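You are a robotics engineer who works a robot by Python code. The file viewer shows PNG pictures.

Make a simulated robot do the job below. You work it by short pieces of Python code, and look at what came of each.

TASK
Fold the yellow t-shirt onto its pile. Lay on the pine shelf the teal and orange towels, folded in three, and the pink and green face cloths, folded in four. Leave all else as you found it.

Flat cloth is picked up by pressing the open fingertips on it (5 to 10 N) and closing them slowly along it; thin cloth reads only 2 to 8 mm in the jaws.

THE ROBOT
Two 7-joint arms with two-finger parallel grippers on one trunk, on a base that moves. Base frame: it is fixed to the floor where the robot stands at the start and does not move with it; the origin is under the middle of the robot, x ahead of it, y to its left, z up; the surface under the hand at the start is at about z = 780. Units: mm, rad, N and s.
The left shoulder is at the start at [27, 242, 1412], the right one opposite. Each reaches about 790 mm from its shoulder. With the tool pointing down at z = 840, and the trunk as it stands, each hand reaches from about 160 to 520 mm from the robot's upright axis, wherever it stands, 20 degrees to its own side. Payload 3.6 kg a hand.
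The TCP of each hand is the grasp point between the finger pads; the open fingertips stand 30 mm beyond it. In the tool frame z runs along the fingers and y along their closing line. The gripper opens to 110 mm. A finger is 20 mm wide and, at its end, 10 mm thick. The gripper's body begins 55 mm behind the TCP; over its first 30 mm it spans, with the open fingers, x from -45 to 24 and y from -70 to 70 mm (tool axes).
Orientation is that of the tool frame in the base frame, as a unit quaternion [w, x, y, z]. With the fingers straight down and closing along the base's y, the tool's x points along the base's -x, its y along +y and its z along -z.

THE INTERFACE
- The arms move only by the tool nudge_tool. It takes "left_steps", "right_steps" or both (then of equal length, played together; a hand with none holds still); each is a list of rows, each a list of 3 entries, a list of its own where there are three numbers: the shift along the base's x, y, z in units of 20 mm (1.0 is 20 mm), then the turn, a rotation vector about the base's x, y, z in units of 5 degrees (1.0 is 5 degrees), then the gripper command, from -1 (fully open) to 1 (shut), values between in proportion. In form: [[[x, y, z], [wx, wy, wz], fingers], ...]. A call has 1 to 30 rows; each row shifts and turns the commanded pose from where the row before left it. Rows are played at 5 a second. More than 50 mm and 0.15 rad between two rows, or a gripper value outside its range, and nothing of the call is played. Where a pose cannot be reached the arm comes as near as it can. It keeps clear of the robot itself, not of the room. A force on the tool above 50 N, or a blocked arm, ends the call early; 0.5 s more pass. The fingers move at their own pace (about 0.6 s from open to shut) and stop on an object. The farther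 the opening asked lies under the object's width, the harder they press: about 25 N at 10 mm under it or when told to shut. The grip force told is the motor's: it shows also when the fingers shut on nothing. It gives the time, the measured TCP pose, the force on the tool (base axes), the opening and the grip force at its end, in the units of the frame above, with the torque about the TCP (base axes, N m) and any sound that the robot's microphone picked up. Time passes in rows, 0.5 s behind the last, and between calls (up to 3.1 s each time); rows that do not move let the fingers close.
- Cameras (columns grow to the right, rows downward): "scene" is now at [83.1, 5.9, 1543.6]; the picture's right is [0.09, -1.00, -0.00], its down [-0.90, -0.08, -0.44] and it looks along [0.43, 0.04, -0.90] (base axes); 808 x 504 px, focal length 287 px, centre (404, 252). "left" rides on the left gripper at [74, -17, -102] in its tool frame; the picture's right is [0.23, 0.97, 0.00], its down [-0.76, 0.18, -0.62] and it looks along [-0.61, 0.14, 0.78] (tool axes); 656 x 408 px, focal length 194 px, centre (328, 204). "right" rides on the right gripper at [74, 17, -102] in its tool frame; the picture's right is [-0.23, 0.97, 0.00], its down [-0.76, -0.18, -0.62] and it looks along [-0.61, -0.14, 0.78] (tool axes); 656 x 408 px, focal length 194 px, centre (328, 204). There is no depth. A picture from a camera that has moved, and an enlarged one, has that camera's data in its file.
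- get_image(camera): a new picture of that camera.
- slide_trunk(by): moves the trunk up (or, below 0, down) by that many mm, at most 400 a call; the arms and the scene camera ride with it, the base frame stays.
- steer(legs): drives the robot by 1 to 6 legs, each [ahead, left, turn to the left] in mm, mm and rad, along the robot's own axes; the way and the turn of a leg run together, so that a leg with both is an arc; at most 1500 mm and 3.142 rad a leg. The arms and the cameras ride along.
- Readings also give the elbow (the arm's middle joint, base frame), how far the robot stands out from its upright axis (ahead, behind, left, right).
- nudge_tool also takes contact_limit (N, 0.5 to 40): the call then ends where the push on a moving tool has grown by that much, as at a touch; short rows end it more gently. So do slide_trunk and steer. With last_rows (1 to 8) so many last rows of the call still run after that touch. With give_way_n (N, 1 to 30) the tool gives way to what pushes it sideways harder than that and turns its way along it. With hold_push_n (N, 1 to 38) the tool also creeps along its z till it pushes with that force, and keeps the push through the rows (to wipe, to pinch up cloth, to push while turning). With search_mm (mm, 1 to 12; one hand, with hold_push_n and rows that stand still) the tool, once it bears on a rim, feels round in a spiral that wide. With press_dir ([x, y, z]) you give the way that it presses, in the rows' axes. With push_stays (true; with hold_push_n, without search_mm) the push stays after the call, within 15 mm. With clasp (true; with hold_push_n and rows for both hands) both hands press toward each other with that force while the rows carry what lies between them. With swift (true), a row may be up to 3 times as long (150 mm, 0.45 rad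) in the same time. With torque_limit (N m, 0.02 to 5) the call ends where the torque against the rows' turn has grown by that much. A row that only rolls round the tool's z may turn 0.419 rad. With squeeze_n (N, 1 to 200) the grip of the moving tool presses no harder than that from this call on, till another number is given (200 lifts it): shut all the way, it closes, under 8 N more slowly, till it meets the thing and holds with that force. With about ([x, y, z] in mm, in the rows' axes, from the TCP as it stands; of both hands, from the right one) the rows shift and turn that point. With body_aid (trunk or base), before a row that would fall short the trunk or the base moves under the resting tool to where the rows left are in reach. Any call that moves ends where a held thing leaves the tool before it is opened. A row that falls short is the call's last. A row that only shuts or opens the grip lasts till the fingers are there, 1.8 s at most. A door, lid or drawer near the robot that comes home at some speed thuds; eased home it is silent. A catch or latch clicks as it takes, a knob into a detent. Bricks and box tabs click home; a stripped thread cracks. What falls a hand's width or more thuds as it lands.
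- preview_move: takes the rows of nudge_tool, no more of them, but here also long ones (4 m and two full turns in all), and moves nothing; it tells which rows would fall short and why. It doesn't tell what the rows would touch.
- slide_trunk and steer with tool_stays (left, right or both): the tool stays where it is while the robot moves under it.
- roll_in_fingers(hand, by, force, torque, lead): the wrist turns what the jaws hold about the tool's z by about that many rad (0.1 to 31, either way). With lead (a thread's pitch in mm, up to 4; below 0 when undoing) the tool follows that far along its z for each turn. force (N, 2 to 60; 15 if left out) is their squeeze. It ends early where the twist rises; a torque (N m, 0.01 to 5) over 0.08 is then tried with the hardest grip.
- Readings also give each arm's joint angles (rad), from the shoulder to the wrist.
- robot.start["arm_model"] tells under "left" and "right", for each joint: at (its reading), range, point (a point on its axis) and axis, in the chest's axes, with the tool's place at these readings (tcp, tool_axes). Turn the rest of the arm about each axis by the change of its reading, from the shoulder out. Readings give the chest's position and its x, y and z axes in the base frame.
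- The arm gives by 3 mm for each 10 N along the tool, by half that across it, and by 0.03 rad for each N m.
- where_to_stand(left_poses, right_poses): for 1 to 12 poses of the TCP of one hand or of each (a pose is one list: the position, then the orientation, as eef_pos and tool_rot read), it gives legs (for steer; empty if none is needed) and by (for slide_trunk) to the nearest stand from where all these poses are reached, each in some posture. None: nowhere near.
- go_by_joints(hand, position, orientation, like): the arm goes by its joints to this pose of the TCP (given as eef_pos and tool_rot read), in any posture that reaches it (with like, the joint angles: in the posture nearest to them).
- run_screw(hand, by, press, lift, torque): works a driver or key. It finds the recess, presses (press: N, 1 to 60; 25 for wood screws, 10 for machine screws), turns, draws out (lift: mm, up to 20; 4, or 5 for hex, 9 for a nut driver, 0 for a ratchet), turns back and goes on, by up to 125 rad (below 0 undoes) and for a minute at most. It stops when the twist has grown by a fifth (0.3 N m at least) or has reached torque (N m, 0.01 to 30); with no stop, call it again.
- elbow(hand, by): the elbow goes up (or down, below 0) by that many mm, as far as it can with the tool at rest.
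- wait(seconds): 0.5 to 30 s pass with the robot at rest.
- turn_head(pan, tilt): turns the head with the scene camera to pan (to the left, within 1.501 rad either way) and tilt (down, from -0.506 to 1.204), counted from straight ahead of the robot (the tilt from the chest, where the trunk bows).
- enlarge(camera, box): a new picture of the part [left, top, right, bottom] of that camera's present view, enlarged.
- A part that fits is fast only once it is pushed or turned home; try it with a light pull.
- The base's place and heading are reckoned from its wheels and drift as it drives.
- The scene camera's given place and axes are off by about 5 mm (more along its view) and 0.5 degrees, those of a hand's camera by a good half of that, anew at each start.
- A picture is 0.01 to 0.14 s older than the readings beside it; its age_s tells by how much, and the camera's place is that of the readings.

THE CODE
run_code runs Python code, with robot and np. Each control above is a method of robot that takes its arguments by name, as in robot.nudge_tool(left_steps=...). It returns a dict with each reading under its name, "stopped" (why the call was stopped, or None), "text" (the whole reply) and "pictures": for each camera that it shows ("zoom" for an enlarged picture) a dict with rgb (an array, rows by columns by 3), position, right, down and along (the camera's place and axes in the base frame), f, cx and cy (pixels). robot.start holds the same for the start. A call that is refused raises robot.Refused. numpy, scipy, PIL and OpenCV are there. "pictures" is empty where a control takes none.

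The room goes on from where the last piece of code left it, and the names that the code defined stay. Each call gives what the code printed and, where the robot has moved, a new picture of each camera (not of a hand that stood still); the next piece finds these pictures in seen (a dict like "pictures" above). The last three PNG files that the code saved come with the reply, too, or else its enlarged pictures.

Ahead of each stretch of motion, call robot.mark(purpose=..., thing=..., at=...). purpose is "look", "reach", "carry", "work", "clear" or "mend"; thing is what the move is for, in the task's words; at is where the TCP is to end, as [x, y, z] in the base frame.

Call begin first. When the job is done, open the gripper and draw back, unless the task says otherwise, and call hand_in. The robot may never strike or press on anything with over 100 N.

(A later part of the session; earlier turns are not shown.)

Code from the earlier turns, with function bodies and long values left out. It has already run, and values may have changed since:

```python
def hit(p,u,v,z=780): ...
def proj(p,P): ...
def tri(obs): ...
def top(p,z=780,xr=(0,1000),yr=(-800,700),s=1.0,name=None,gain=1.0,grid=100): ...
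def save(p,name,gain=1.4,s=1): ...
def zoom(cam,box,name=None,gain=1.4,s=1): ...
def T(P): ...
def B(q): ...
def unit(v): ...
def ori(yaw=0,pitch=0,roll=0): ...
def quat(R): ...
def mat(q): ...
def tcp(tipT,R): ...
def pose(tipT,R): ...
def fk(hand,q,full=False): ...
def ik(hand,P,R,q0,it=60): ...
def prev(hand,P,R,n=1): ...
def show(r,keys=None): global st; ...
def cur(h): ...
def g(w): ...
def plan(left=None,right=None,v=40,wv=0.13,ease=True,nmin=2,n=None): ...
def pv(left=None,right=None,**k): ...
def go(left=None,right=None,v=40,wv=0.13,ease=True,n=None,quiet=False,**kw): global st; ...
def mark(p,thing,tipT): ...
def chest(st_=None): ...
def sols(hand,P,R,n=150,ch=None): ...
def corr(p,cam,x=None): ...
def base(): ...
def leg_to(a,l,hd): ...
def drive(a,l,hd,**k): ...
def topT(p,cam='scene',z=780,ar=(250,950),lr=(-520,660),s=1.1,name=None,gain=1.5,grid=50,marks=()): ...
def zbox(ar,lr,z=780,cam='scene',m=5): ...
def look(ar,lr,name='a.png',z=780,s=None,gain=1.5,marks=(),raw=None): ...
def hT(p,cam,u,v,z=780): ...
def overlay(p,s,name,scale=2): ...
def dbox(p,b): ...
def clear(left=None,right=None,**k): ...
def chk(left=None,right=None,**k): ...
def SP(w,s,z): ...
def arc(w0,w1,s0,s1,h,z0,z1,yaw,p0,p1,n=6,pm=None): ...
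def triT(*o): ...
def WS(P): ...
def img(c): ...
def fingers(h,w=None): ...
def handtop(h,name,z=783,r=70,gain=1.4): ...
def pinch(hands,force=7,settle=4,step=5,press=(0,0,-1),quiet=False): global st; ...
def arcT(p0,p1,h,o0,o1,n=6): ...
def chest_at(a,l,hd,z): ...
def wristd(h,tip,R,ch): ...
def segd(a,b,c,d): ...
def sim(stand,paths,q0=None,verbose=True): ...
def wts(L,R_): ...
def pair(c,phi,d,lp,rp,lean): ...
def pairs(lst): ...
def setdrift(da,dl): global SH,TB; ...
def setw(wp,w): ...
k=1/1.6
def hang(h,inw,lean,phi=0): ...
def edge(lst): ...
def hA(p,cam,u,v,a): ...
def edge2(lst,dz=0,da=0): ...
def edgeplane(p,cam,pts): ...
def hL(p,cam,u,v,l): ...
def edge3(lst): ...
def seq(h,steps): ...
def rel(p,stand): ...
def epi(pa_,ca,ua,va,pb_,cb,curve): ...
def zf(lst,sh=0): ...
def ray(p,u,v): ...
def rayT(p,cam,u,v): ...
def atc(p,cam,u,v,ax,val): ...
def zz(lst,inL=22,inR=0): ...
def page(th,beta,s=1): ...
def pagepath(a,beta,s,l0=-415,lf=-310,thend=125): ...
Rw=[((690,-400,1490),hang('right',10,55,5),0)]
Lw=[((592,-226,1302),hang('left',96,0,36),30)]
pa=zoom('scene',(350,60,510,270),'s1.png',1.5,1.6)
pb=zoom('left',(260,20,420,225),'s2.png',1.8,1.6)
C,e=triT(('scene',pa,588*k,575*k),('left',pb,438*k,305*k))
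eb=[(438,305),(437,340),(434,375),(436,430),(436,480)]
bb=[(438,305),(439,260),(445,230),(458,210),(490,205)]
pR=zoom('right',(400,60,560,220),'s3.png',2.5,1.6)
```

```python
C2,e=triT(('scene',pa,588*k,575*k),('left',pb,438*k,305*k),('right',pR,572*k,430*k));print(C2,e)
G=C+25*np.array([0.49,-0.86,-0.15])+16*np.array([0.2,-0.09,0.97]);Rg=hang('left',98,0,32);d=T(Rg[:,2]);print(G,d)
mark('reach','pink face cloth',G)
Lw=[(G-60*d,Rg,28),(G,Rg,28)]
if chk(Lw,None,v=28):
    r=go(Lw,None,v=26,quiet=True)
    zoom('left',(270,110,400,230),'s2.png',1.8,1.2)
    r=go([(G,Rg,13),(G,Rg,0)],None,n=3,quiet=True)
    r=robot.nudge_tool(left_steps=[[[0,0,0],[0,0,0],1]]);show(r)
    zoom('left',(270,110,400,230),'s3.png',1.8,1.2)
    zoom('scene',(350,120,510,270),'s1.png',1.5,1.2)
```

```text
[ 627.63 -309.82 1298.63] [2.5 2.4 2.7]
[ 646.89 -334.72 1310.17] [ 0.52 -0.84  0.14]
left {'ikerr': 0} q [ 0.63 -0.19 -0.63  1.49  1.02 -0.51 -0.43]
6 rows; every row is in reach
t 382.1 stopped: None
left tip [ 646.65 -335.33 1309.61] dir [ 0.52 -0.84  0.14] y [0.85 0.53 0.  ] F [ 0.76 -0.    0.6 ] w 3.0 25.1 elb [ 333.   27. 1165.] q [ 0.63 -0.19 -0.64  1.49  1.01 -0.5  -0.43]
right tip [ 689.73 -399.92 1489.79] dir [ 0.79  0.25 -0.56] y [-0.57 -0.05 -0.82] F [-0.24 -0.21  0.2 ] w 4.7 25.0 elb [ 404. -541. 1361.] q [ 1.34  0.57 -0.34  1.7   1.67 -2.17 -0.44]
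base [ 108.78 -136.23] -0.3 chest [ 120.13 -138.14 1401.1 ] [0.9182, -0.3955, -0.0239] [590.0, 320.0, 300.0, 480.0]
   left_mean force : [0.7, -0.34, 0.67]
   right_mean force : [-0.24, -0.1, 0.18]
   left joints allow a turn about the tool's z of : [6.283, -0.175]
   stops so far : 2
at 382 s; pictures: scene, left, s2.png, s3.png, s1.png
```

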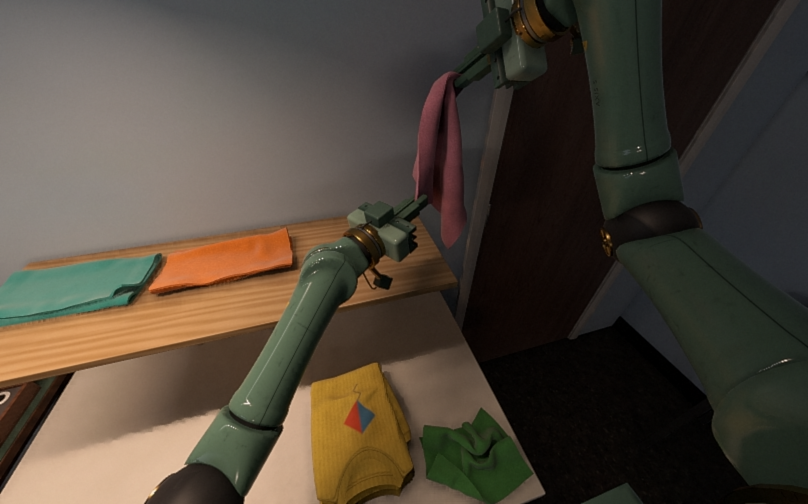

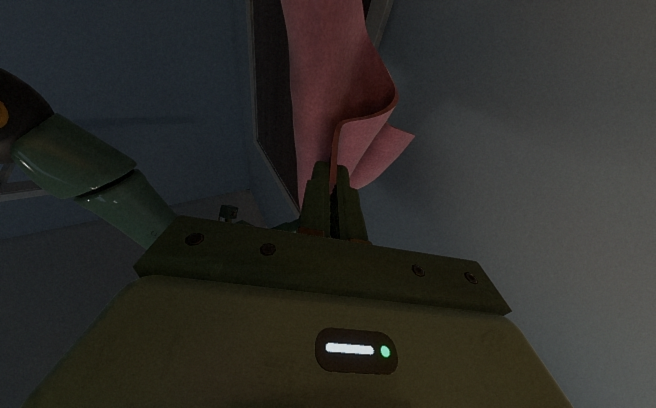

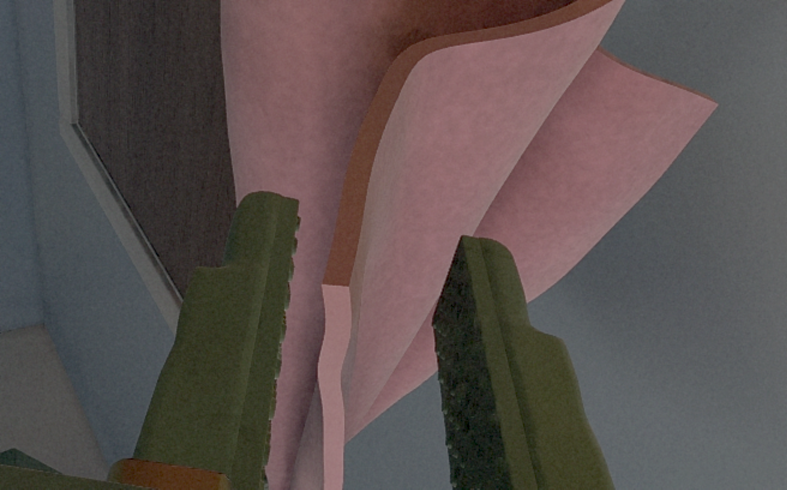

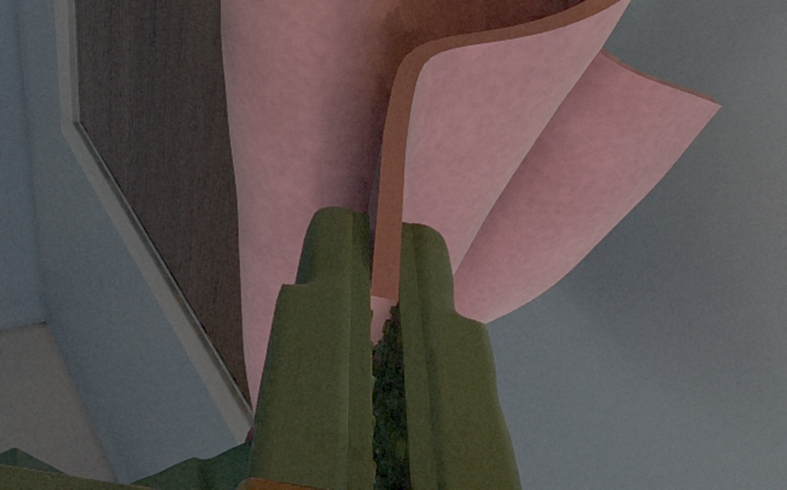

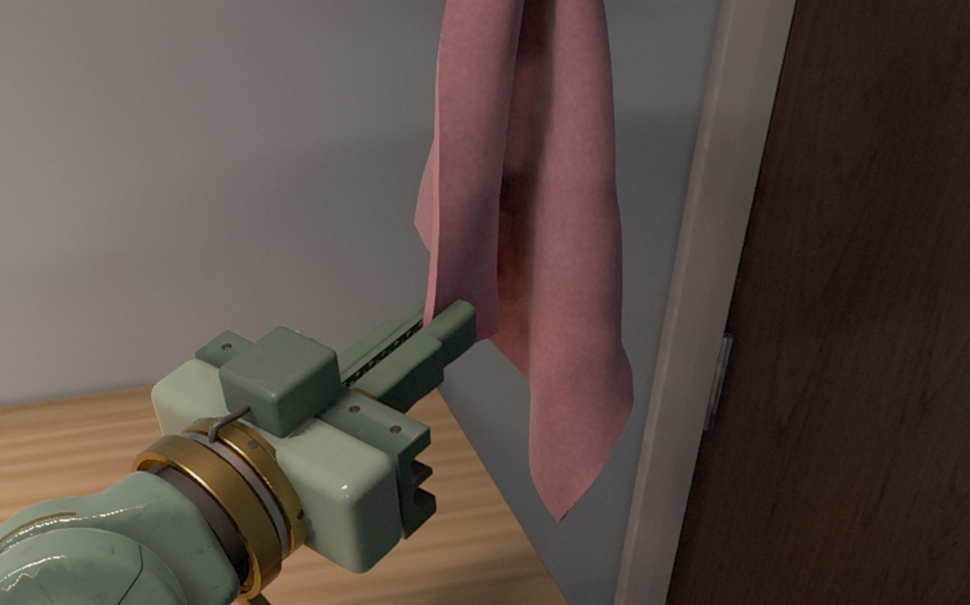

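```python
pz=zoom('scene',(400,190,480,310),'s1.png',1.5,1.2)
Lw=[((668,-270,1340),hang('left',78,22,22),None),((705,-222,1385),hang('left',48,42,8),None),((750,-209,1400),hang('left',20,50,0),None)]
Rw=[((700,-410,1468),hang('right',10,54,4),None),((722,-418,1430),hang('right',10,52,2),None),((750,-420,1396),hang('right',10,50,0),None)]
print([round(np.linalg.norm(np.array(a[0])-b[0])) for a,b in zip(Lw,Rw)])
chk(Lw,Rw,v=24,wv=0.1);seq('left',[(w[0],w[1],1401) for w in Lw]+[((865,-209,1250),hang('left',20,70),1401),((830,-209,1215),hang('left',20,55),1401),((775,-209,1152),hang('left',20,36),1401)])
```

```text
[192, 202, 211]
left {'ikerr': 0} q [ 1.51 -0.   -0.94  1.22  1.18 -1.61 -0.25]
right {'ikerr': 0} q [ 1.19  0.5  -0.34  1.54  1.38 -1.98 -0.63]
17 rows; every row is in reach
left [ 668 -270 1340] 1401 elb [ 403.  103. 1230.] err 0 [ 0.95  0.05 -0.68  1.56  1.26 -0.99 -0.36] shelf 112 table 333
left [ 705 -222 1385] 1401 elb [ 445.  119. 1329.] err 0 [ 1.3   0.11 -0.79  1.45  1.34 -1.4  -0.34] shelf 153 table 404
left [ 750 -209 1400] 1401 elb [ 452.   76. 1391.] err 0 [ 1.51 -0.01 -0.93  1.2   1.18 -1.6  -0.26] shelf 199 table 500
left [ 865 -209 1250] 1401 elb [ 437.   37. 1326.] err 0 [ 1.31 -0.13 -1.16  0.65  0.45 -0.57 -0.5 ] shelf 135 table 488
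left [ 830 -209 1215] 1401 elb [ 438.   51. 1319.] err 0 [ 1.29 -0.09 -1.11  0.79  0.79 -0.88 -0.57] shelf 137 table 481
left [ 775 -209 1152] 1401 elb [ 433.   53. 1302.] err 0 [ 1.22 -0.08 -1.05  0.84  1.08 -1.18 -0.54] shelf 129 table 464
at 382 s; pictures: scene, s1.png
```

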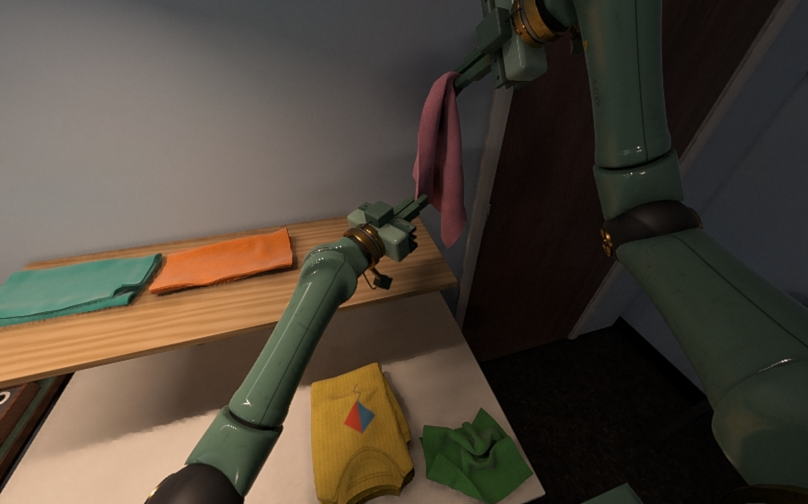

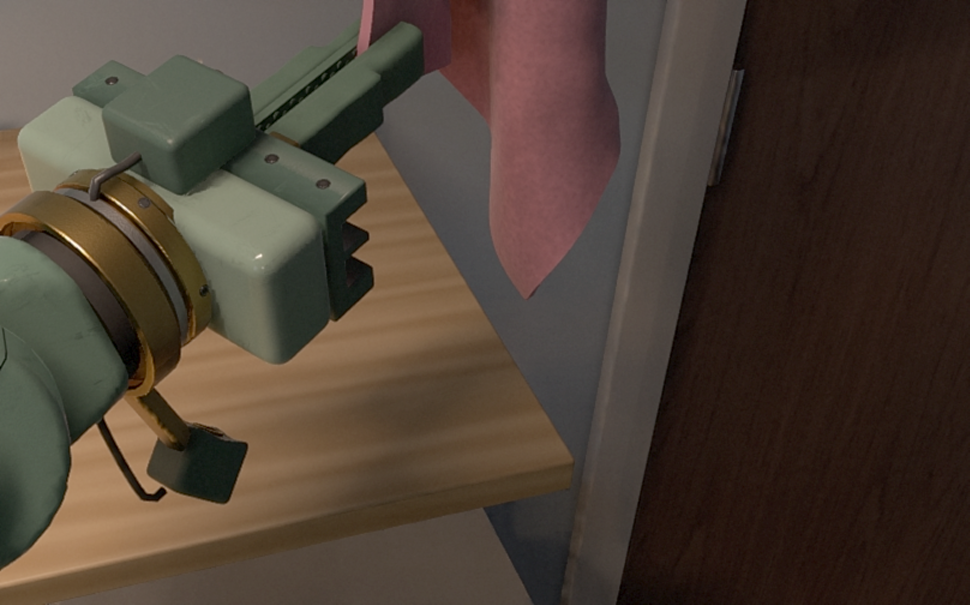

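```python
print('shelf end',[hT(pz,'scene',u/1.2,v/1.2,1128).round() for u,v in[(572,460),(385,145),(0,580)]])
mark('work','pink face cloth',(750,-209,1400))
r=go(Lw,Rw,v=24,wv=0.1)
```

```text
shelf end [array([ 596., -399., 1128.]), array([ 848., -405., 1128.]), array([ 602., -159., 1128.])]
t 386.0 stopped: None
left tip [ 750.1  -208.35 1400.65] dir [ 0.72 -0.34 -0.6 ] y [0.64 0.   0.77] F [ 0.46 -0.57  0.4 ] w 2.9 25.0 elb [ 453.   77. 1390.] q [ 1.51 -0.01 -0.93  1.22  1.18 -1.61 -0.25]
right tip [ 750.37 -419.54 1396.65] dir [ 0.75  0.17 -0.64] y [-0.64  0.   -0.76] F [-0.09 -0.04  0.5 ] w 4.7 25.0 elb [ 406. -520. 1317.] q [ 1.2   0.49 -0.33  1.54  1.38 -2.   -0.63]
base [ 108.78 -136.23] -0.3 chest [ 120.15 -137.7  1400.2 ] [0.9182, -0.3955, -0.0241] [650.0, 320.0, 310.0, 450.0]
   left joints allow a turn about the tool's z of : [2.793, -3.491]
   right joints allow a turn about the tool's z of : [4.538, -2.269]
   stops so far : 2
at 386 s; pictures: scene, right, left
```

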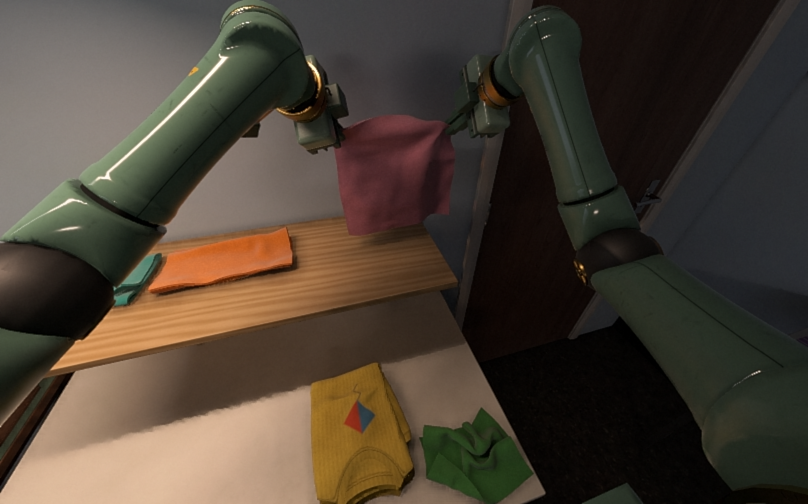

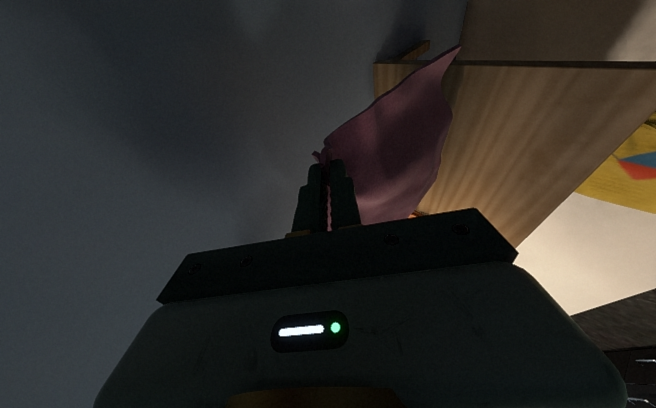

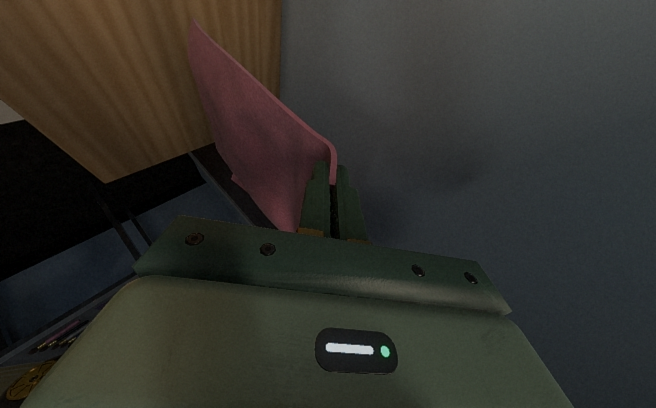

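```python
pa=zoom('scene',(290,100,500,290),'s1.png',1.5,1.6)
pR=zoom('right',(290,0,620,230),'s2.png',2.2,1.6)
```

```text
at 389 s; pictures: s1.png, s2.png
```

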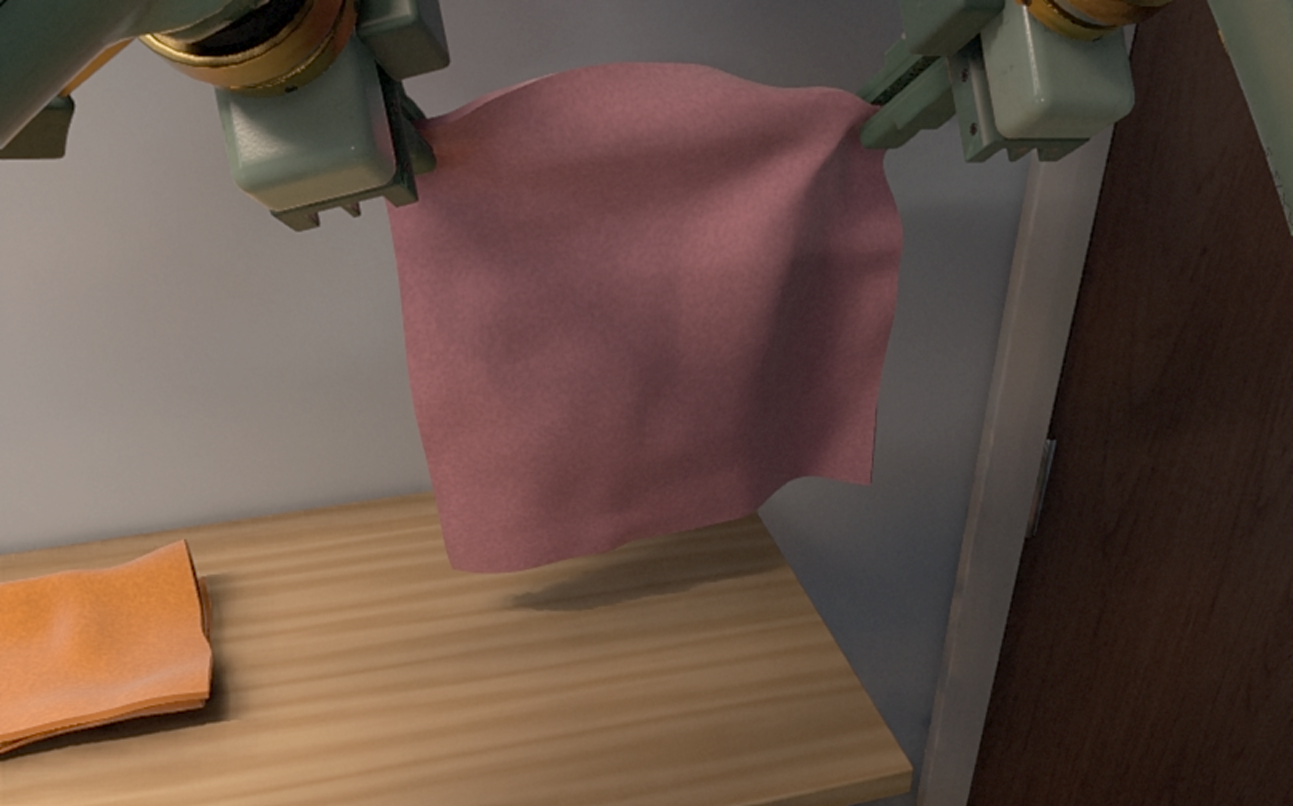

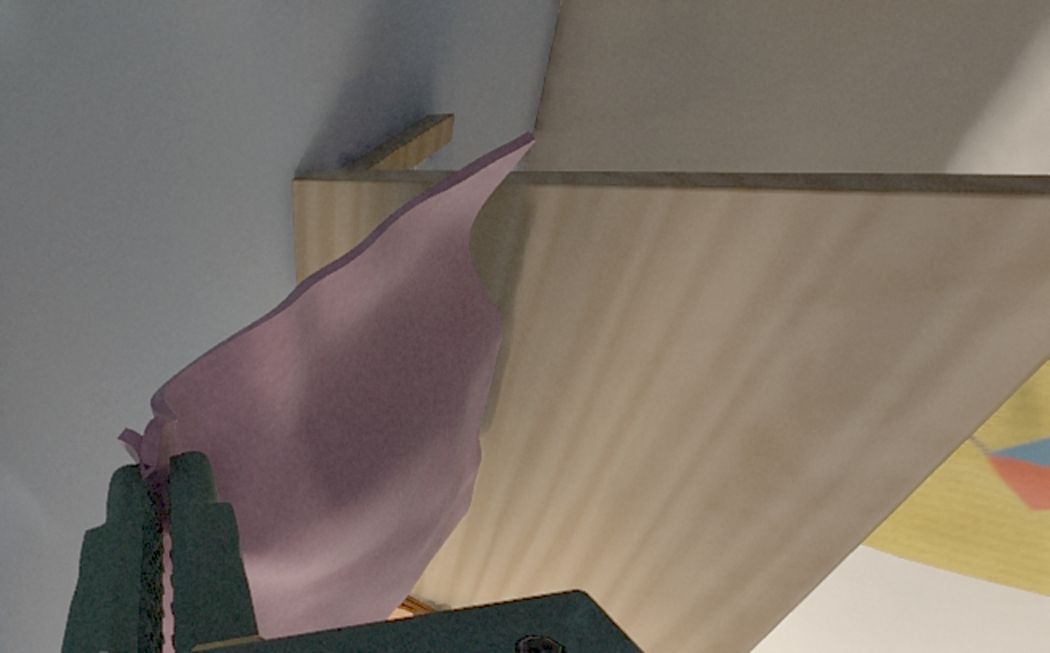

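```python
pL=img('left')
print('BR',triT(('scene',pa,871*k,484*k),('right',pR,535*k,137*k)))
print('BL',triT(('scene',pa,452*k,568*k),('left',pL,193,20)))
bb=[(535,137),(490,200),(470,240),(480,280),(503,325),(495,380),(480,440),(470,510),(420,580)]
for u,v in[(810,478),(760,510),(680,530),(600,553),(520,571)]:print(epi(pa,'scene',u,v,pR,'right',bb))
print('shelf end',[hT(pR,'right',u*k,v*k,1128).round() for u,v in[(294,181),(700,187),(1040,194)]],[hT(pa,'scene',u*k,v*k,1128).round() for u,v in[(912,769),(762,515)]])
```

```text
BR (array([ 752.78, -439.63, 1193.29]), array([0.2, 0.2]))
BL (array([ 772.46, -202.14, 1172.01]), array([1.1, 1.1]))
(np.float64(0.2), array([ 768.64, -408.57, 1193.57]), array([476.9 , 226.21]))
(np.float64(0.0), array([ 772.3 , -380.2 , 1175.01]), array([478.62, 274.48]))
(np.float64(0.0), array([ 749.38, -324.81, 1186.89]), array([490.34, 398.62]))
(np.float64(0.0), array([ 751.92, -279.9 , 1179.03]), array([477.59, 456.9 ]))
(np.float64(0.4), array([ 749.81, -234.96, 1178.17]), array([468.28, 512.41]))
shelf end [array([ 921., -402., 1128.]), array([ 709., -402., 1128.]), array([ 621., -402., 1128.])] [array([ 596., -399., 1128.]), array([ 834., -406., 1128.])]
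at 389 s; pictures: none, as the robot has not moved
```

```python
lL,lR=-200,-420
mark('work','pink face cloth',(872,lL,1236))
A=zz([(743,1366,750,1351,50)],inL=20,inR=10)
Lw,Rw=zz([(748,1359,754,1344,51),(772,1342,777,1328,55),(815,1303,819,1290,62),(850,1266,854,1253,68)],inL=20,inR=10)
if chk(A[0]+Lw,A[1]+Rw,v=16):
    r=go(A[0]+Lw,A[1]+Rw,v=16)
pa=zoom('scene',(290,140,500,300),'s1.png',1.5,1.6)
```

```text
left {'ikerr': 0} q [ 1.29 -0.03 -1.12  0.87  0.54 -0.76 -0.48]
right {'ikerr': 0} q [ 0.91  0.38 -0.33  1.22  0.83 -0.94 -1.28]
14 rows; every row is in reach
t 391.9 stopped: None
left tip [ 850.31 -200.77 1265.07] dir [ 0.87 -0.35 -0.36] y [ 0.38 -0.    0.93] F [ 0.45 -1.33  0.5 ] w 2.9 24.9 elb [ 441.   64. 1320.] q [ 1.29 -0.04 -1.11  0.87  0.55 -0.75 -0.5 ]
right tip [ 853.31 -419.71 1252.29] dir [ 0.91  0.18 -0.37] y [-0.38  0.   -0.93] F [-0.51  1.2   0.5 ] w 4.5 24.8 elb [ 381. -491. 1238.] q [ 0.91  0.39 -0.34  1.23  0.84 -0.94 -1.27]
base [ 108.78 -136.23] -0.3 chest [ 120.4  -138.03 1401.9 ] [0.9182, -0.3955, -0.0238] [750.0, 320.0, 300.0, 420.0]
   left joints allow a turn about the tool's z of : [3.665, -4.189]
   right joints allow a turn about the tool's z of : [5.411, -4.189]
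   stops so far : 2
at 393 s; pictures: scene, right, left, s1.png
```

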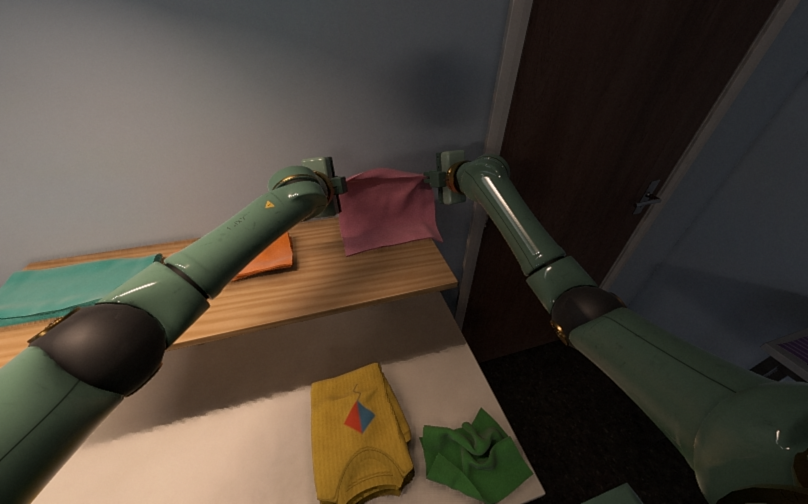

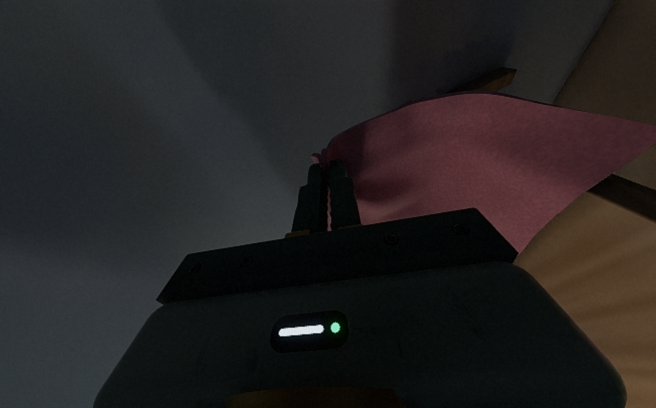

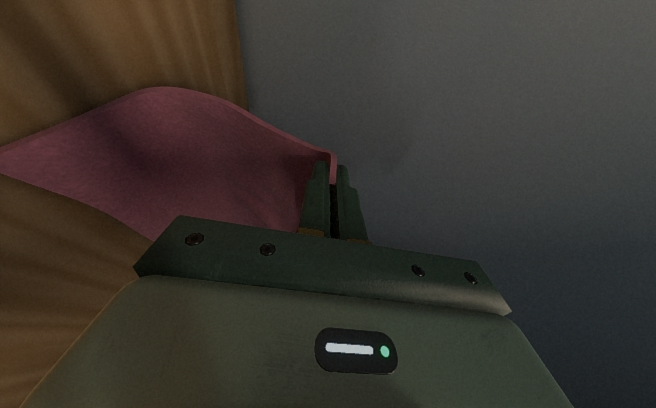

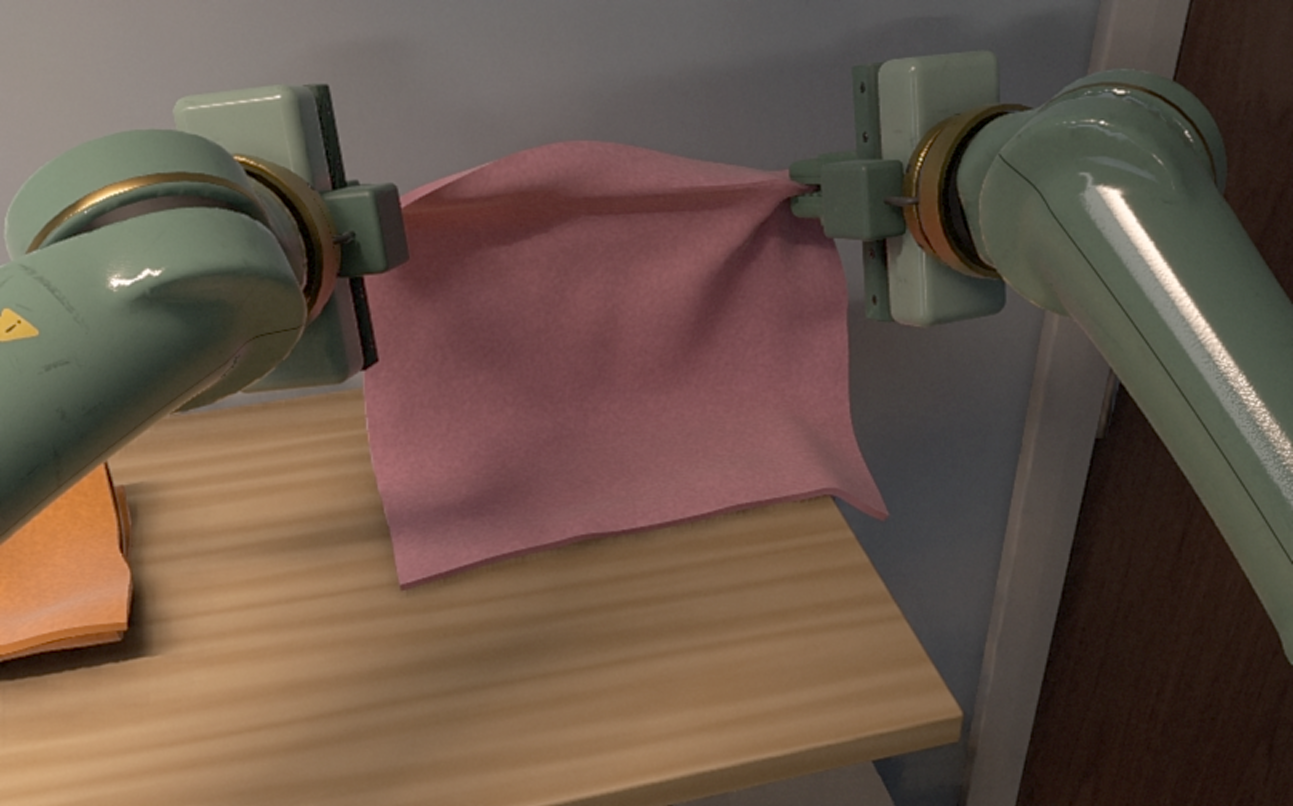

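```python
print('end edge',[hT(pa,'scene',u*k,v*k,1131).round() for u,v in[(400,586),(500,558),(600,536),(720,513),(832,492)]])
pR=img('right');pL=img('left')
print('corner',triT(('scene',pa,887*k,516*k),('right',pR,660,127)))
print('right cam',[hT(pR,'right',u,v,1131).round() for u,v in[(612,174),(560,212),(520,250)]])
print('left cam',[hT(pL,'left',u,v,1131).round() for u,v in[(0,150),(0,174),(90,208),(150,240),(100,106),(150,88)]])
```

```text
end edge [array([ 745., -185., 1131.]), array([ 751., -233., 1131.]), array([ 754., -282., 1131.]), array([ 754., -344., 1131.]), array([ 754., -403., 1131.])]
corner (array([ 752.81, -433.53, 1110.14]), array([0.4, 0.4]))
right cam [array([ 749., -417., 1131.]), array([ 752., -380., 1131.]), array([ 752., -324., 1131.])]
left cam [array([ 752., -189., 1131.]), array([ 743., -199., 1131.]), array([ 750., -245., 1131.]), array([ 752., -318., 1131.]), array([ 797., -188., 1131.]), array([ 829., -189., 1131.])]
at 393 s; pictures: none, as the robot has not moved
```

```python
mark('work','pink face cloth',(772,lL,1150))
lL,lR=-201,-419
Lw,Rw=zz([(871,1238,878,1226,70),(860,1224,870,1213,62),(830,1205,846,1197,50),(798,1178,820,1174,41),(778,1156,803,1154,36)],inL=20,inR=10)
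if chk(Lw,Rw,v=14): r=go(Lw,Rw,v=14,wv=0.11)
pa=zoom('scene',(310,180,480,290),'s1.png',1.5,1.6)
pr_=zoom('right',(230,60,450,230),'s2.png',2.0,1.6)
pl_=zoom('left',(220,60,440,220),'s3.png',2.0,1.6)
```

```text
left {'body_sh': 45, 'tip_sh': 28, 'ikerr': 0} q [ 1.23 -0.05 -1.05  0.86  1.09 -1.19 -0.54]
right {'body_sh': 59, 'tip_sh': 31, 'ikerr': 0} q [ 0.99  0.35 -0.37  1.06  1.08 -1.52 -1.05]
12 rows; every row is in reach
t 395.7 stopped: None
left tip [ 778.47 -201.24 1155.85] dir [ 0.56 -0.34 -0.76] y [0.81 0.   0.59] F [ 0.38 -1.14  0.8 ] w 2.9 24.8 elb [ 434.   58. 1301.] q [ 1.22 -0.06 -1.03  0.87  1.07 -1.2  -0.54]
right tip [ 803.62 -419.11 1154.25] dir [ 0.58  0.17 -0.8 ] y [-0.81 -0.   -0.59] F [0.03 0.45 0.1 ] w 4.5 25.4 elb [ 396. -480. 1255.] q [ 0.99  0.36 -0.39  1.06  1.09 -1.51 -1.04]
base [ 108.78 -136.23] -0.3 chest [ 120.35 -138.16 1401.9 ] [0.9182, -0.3955, -0.0238] [700.0, 320.0, 300.0, 410.0]
   left joints allow a turn about the tool's z of : [2.443, -3.84]
   right joints allow a turn about the tool's z of : [5.236, -1.92]
   stops so far : 2
at 396 s; pictures: scene, right, left, s1.png, s2.png, s3.png
```

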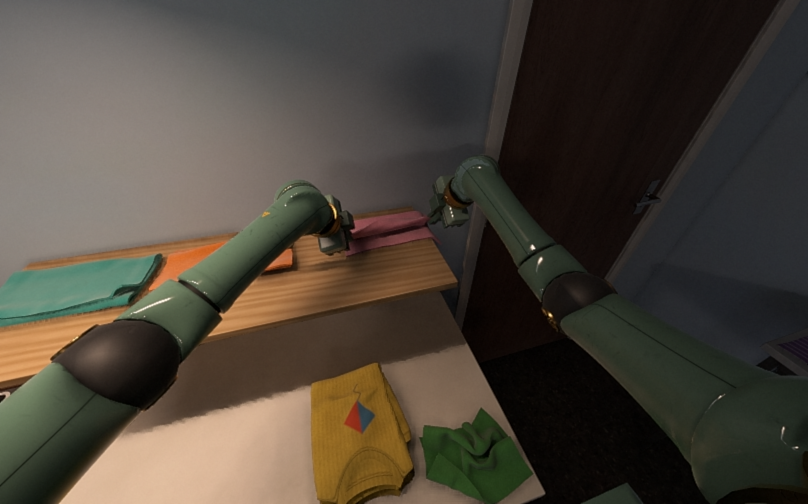

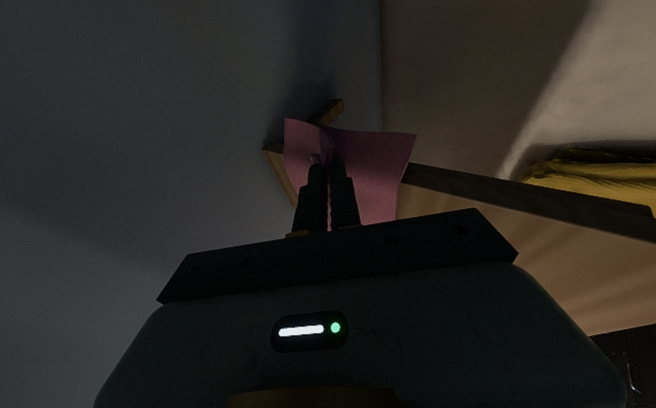

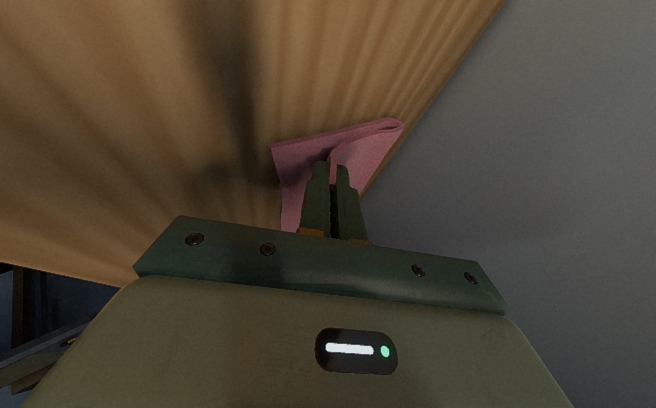

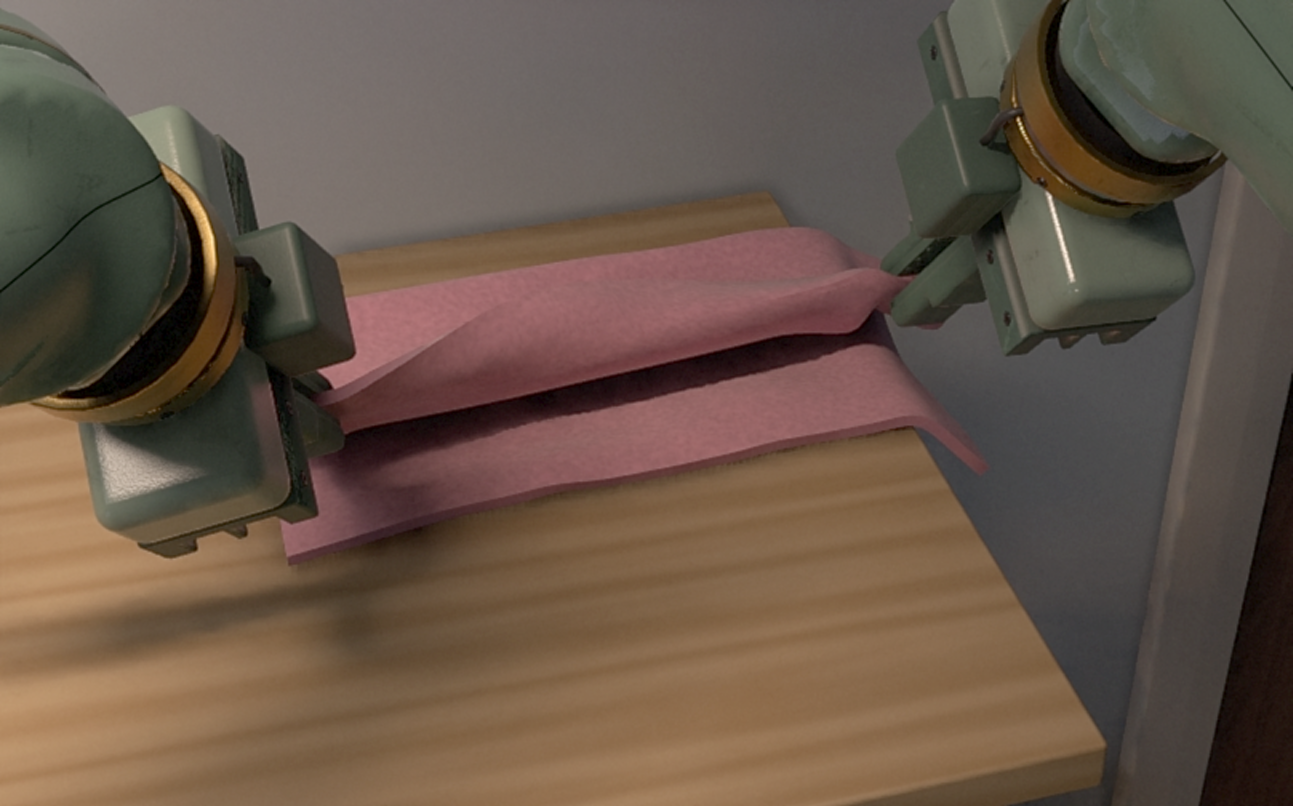

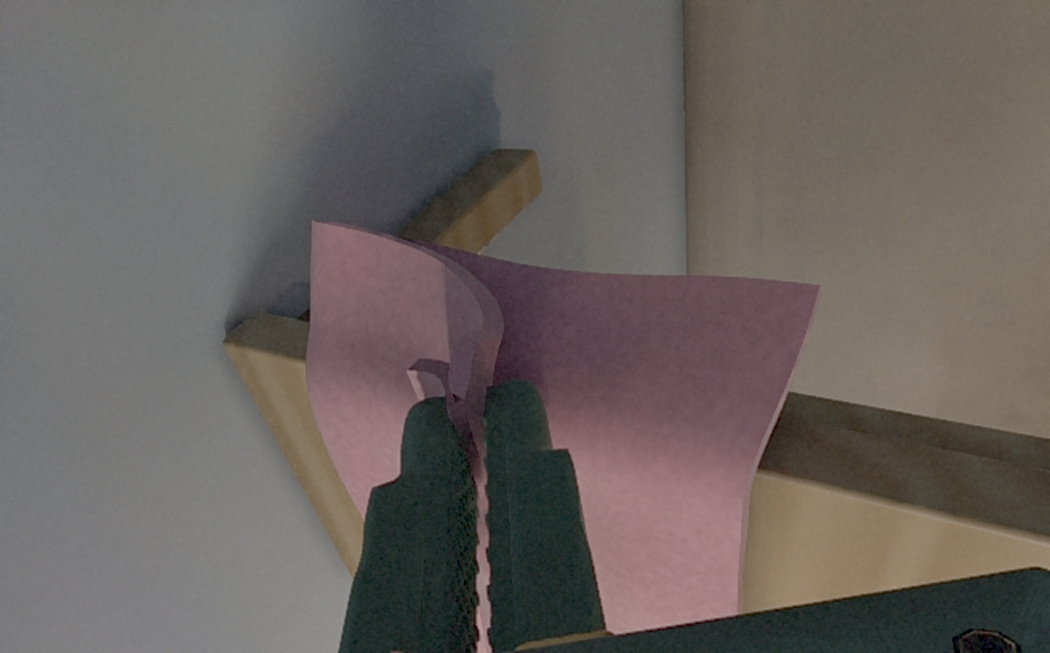

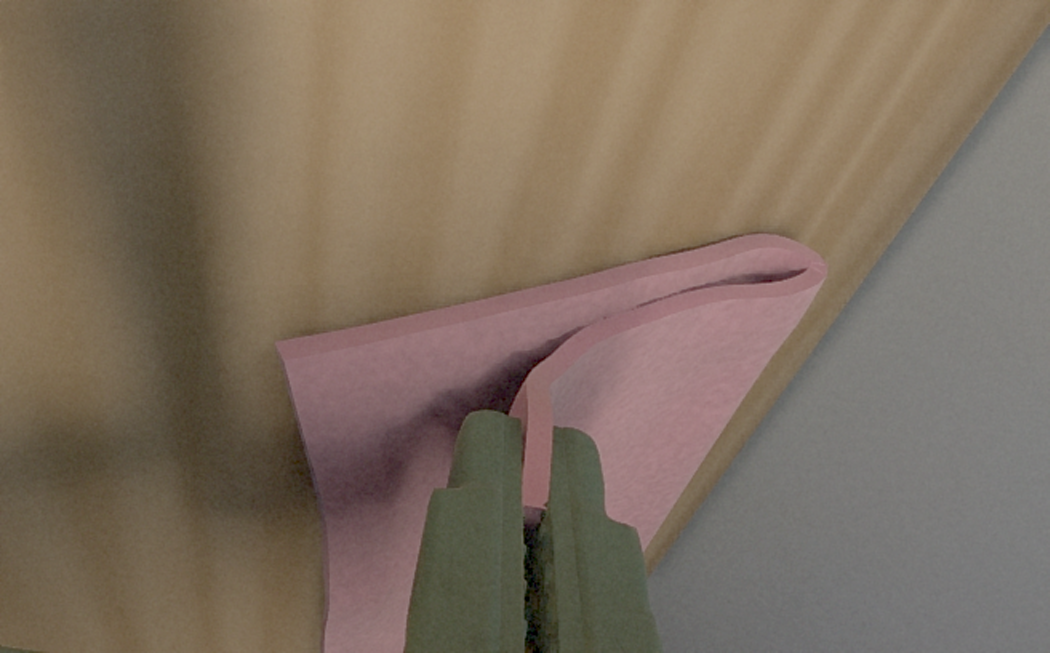

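```python
print('left: end',hT(pl_,'left',279*k,345*k,1130).round(),'fold',hT(pl_,'left',826*k,268*k,1136).round(),'top edge',[hT(pl_,'left',u*k,v*k,z).round() for u,v,z in[(700,298,1138),(600,325,1138)]])
print('scene fold',[hT(pa,'scene',u*k,v*k,1139).round() for u,v in[(350,298),(500,272),(650,250),(790,228)]])
print('right: fold',hT(pr_,'right',306*k,365*k,1135).round(),'end',hT(pr_,'right',755*k,472*k,1131).round())
print('right corner',triT(('scene',pa,985*k,470*k),('right',pr_,820*k,286*k)),'fold end',atc(pr_,'right',313*k,221*k,1,-435))
```

```text
left: end [ 745. -188. 1130.] fold [ 885. -198. 1136.] top edge [array([ 838., -195., 1138.]), array([ 810., -195., 1138.])]
scene fold [array([ 876., -227., 1139.]), array([ 877., -284., 1139.]), array([ 876., -342., 1139.]), array([ 875., -397., 1139.])]
right: fold [ 883. -405. 1135.] end [ 754. -400. 1131.]
right corner (array([ 751.48, -429.11, 1106.42]), array([0.4, 0.4])) fold end [ 885.22 -435.   1110.79]
at 396 s; pictures: none, as the robot has not moved
```

```python
mark('clear','pink face cloth',(720,-440,1200))
Lw=[((775,-199,1159),hang('left',20,36),18),((753,-197,1161),hang('left',20,36),20),((722,-187,1182),hang('left',22,36),24),((660,-130,1250),hang('left',40,34),30)]
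Rw=[((798,-420,1159),hang('right',10,36),22),((776,-421,1163),hang('right',10,36),32),((746,-427,1178),hang('right',10,36),38),((728,-470,1195),hang('right',22,45),44)]
if chk(Lw,Rw,v=14):
    r=go(Lw[:1],Rw[:1],n=3,quiet=True)
    r=go(Lw[1:],Rw[1:],v=18)
pa=zoom('scene',(310,180,480,290),'s1.png',1.5,1.6)
pr_=zoom('right',(180,60,420,240),'s2.png',2.0,1.6)
```

```text
left {'body_sh': 48, 'tip_sh': 31, 'ikerr': 0} q [ 1.04  0.43 -0.83  1.73  1.49 -1.4  -0.41]
right {'tip_sh': 36, 'ikerr': 0} q [ 0.69  0.59 -0.13  1.49  1.45 -1.56 -1.16]
15 rows; every row is in reach
t 399.6 stopped: None
left tip [ 660.11 -130.01 1249.67] dir [ 0.43 -0.64 -0.63] y [ 0.83 -0.    0.56] F [ 0.39 -0.16  0.7 ] w 30.6 0.1 elb [ 401.  217. 1269.] q [ 1.06  0.45 -0.86  1.73  1.5  -1.38 -0.41]
right tip [ 728.27 -469.74 1194.77] dir [ 0.65  0.38 -0.66] y [-0.71 -0.   -0.7 ] F [-0.11 -0.26  0.7 ] w 43.9 0.0 elb [ 324. -548. 1213.] q [ 0.69  0.57 -0.11  1.49  1.44 -1.59 -1.16]
base [ 108.78 -136.23] -0.3 chest [ 120.4  -138.03 1401.3 ] [0.9182, -0.3955, -0.0239] [640.0, 320.0, 430.0, 480.0]
   left joints allow a turn about the tool's z of : [2.618, -3.316]
   right joints allow a turn about the tool's z of : [5.934, -1.745]
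   stops so far : 2
at 400 s; pictures: scene, right, left, s1.png, s2.png
```

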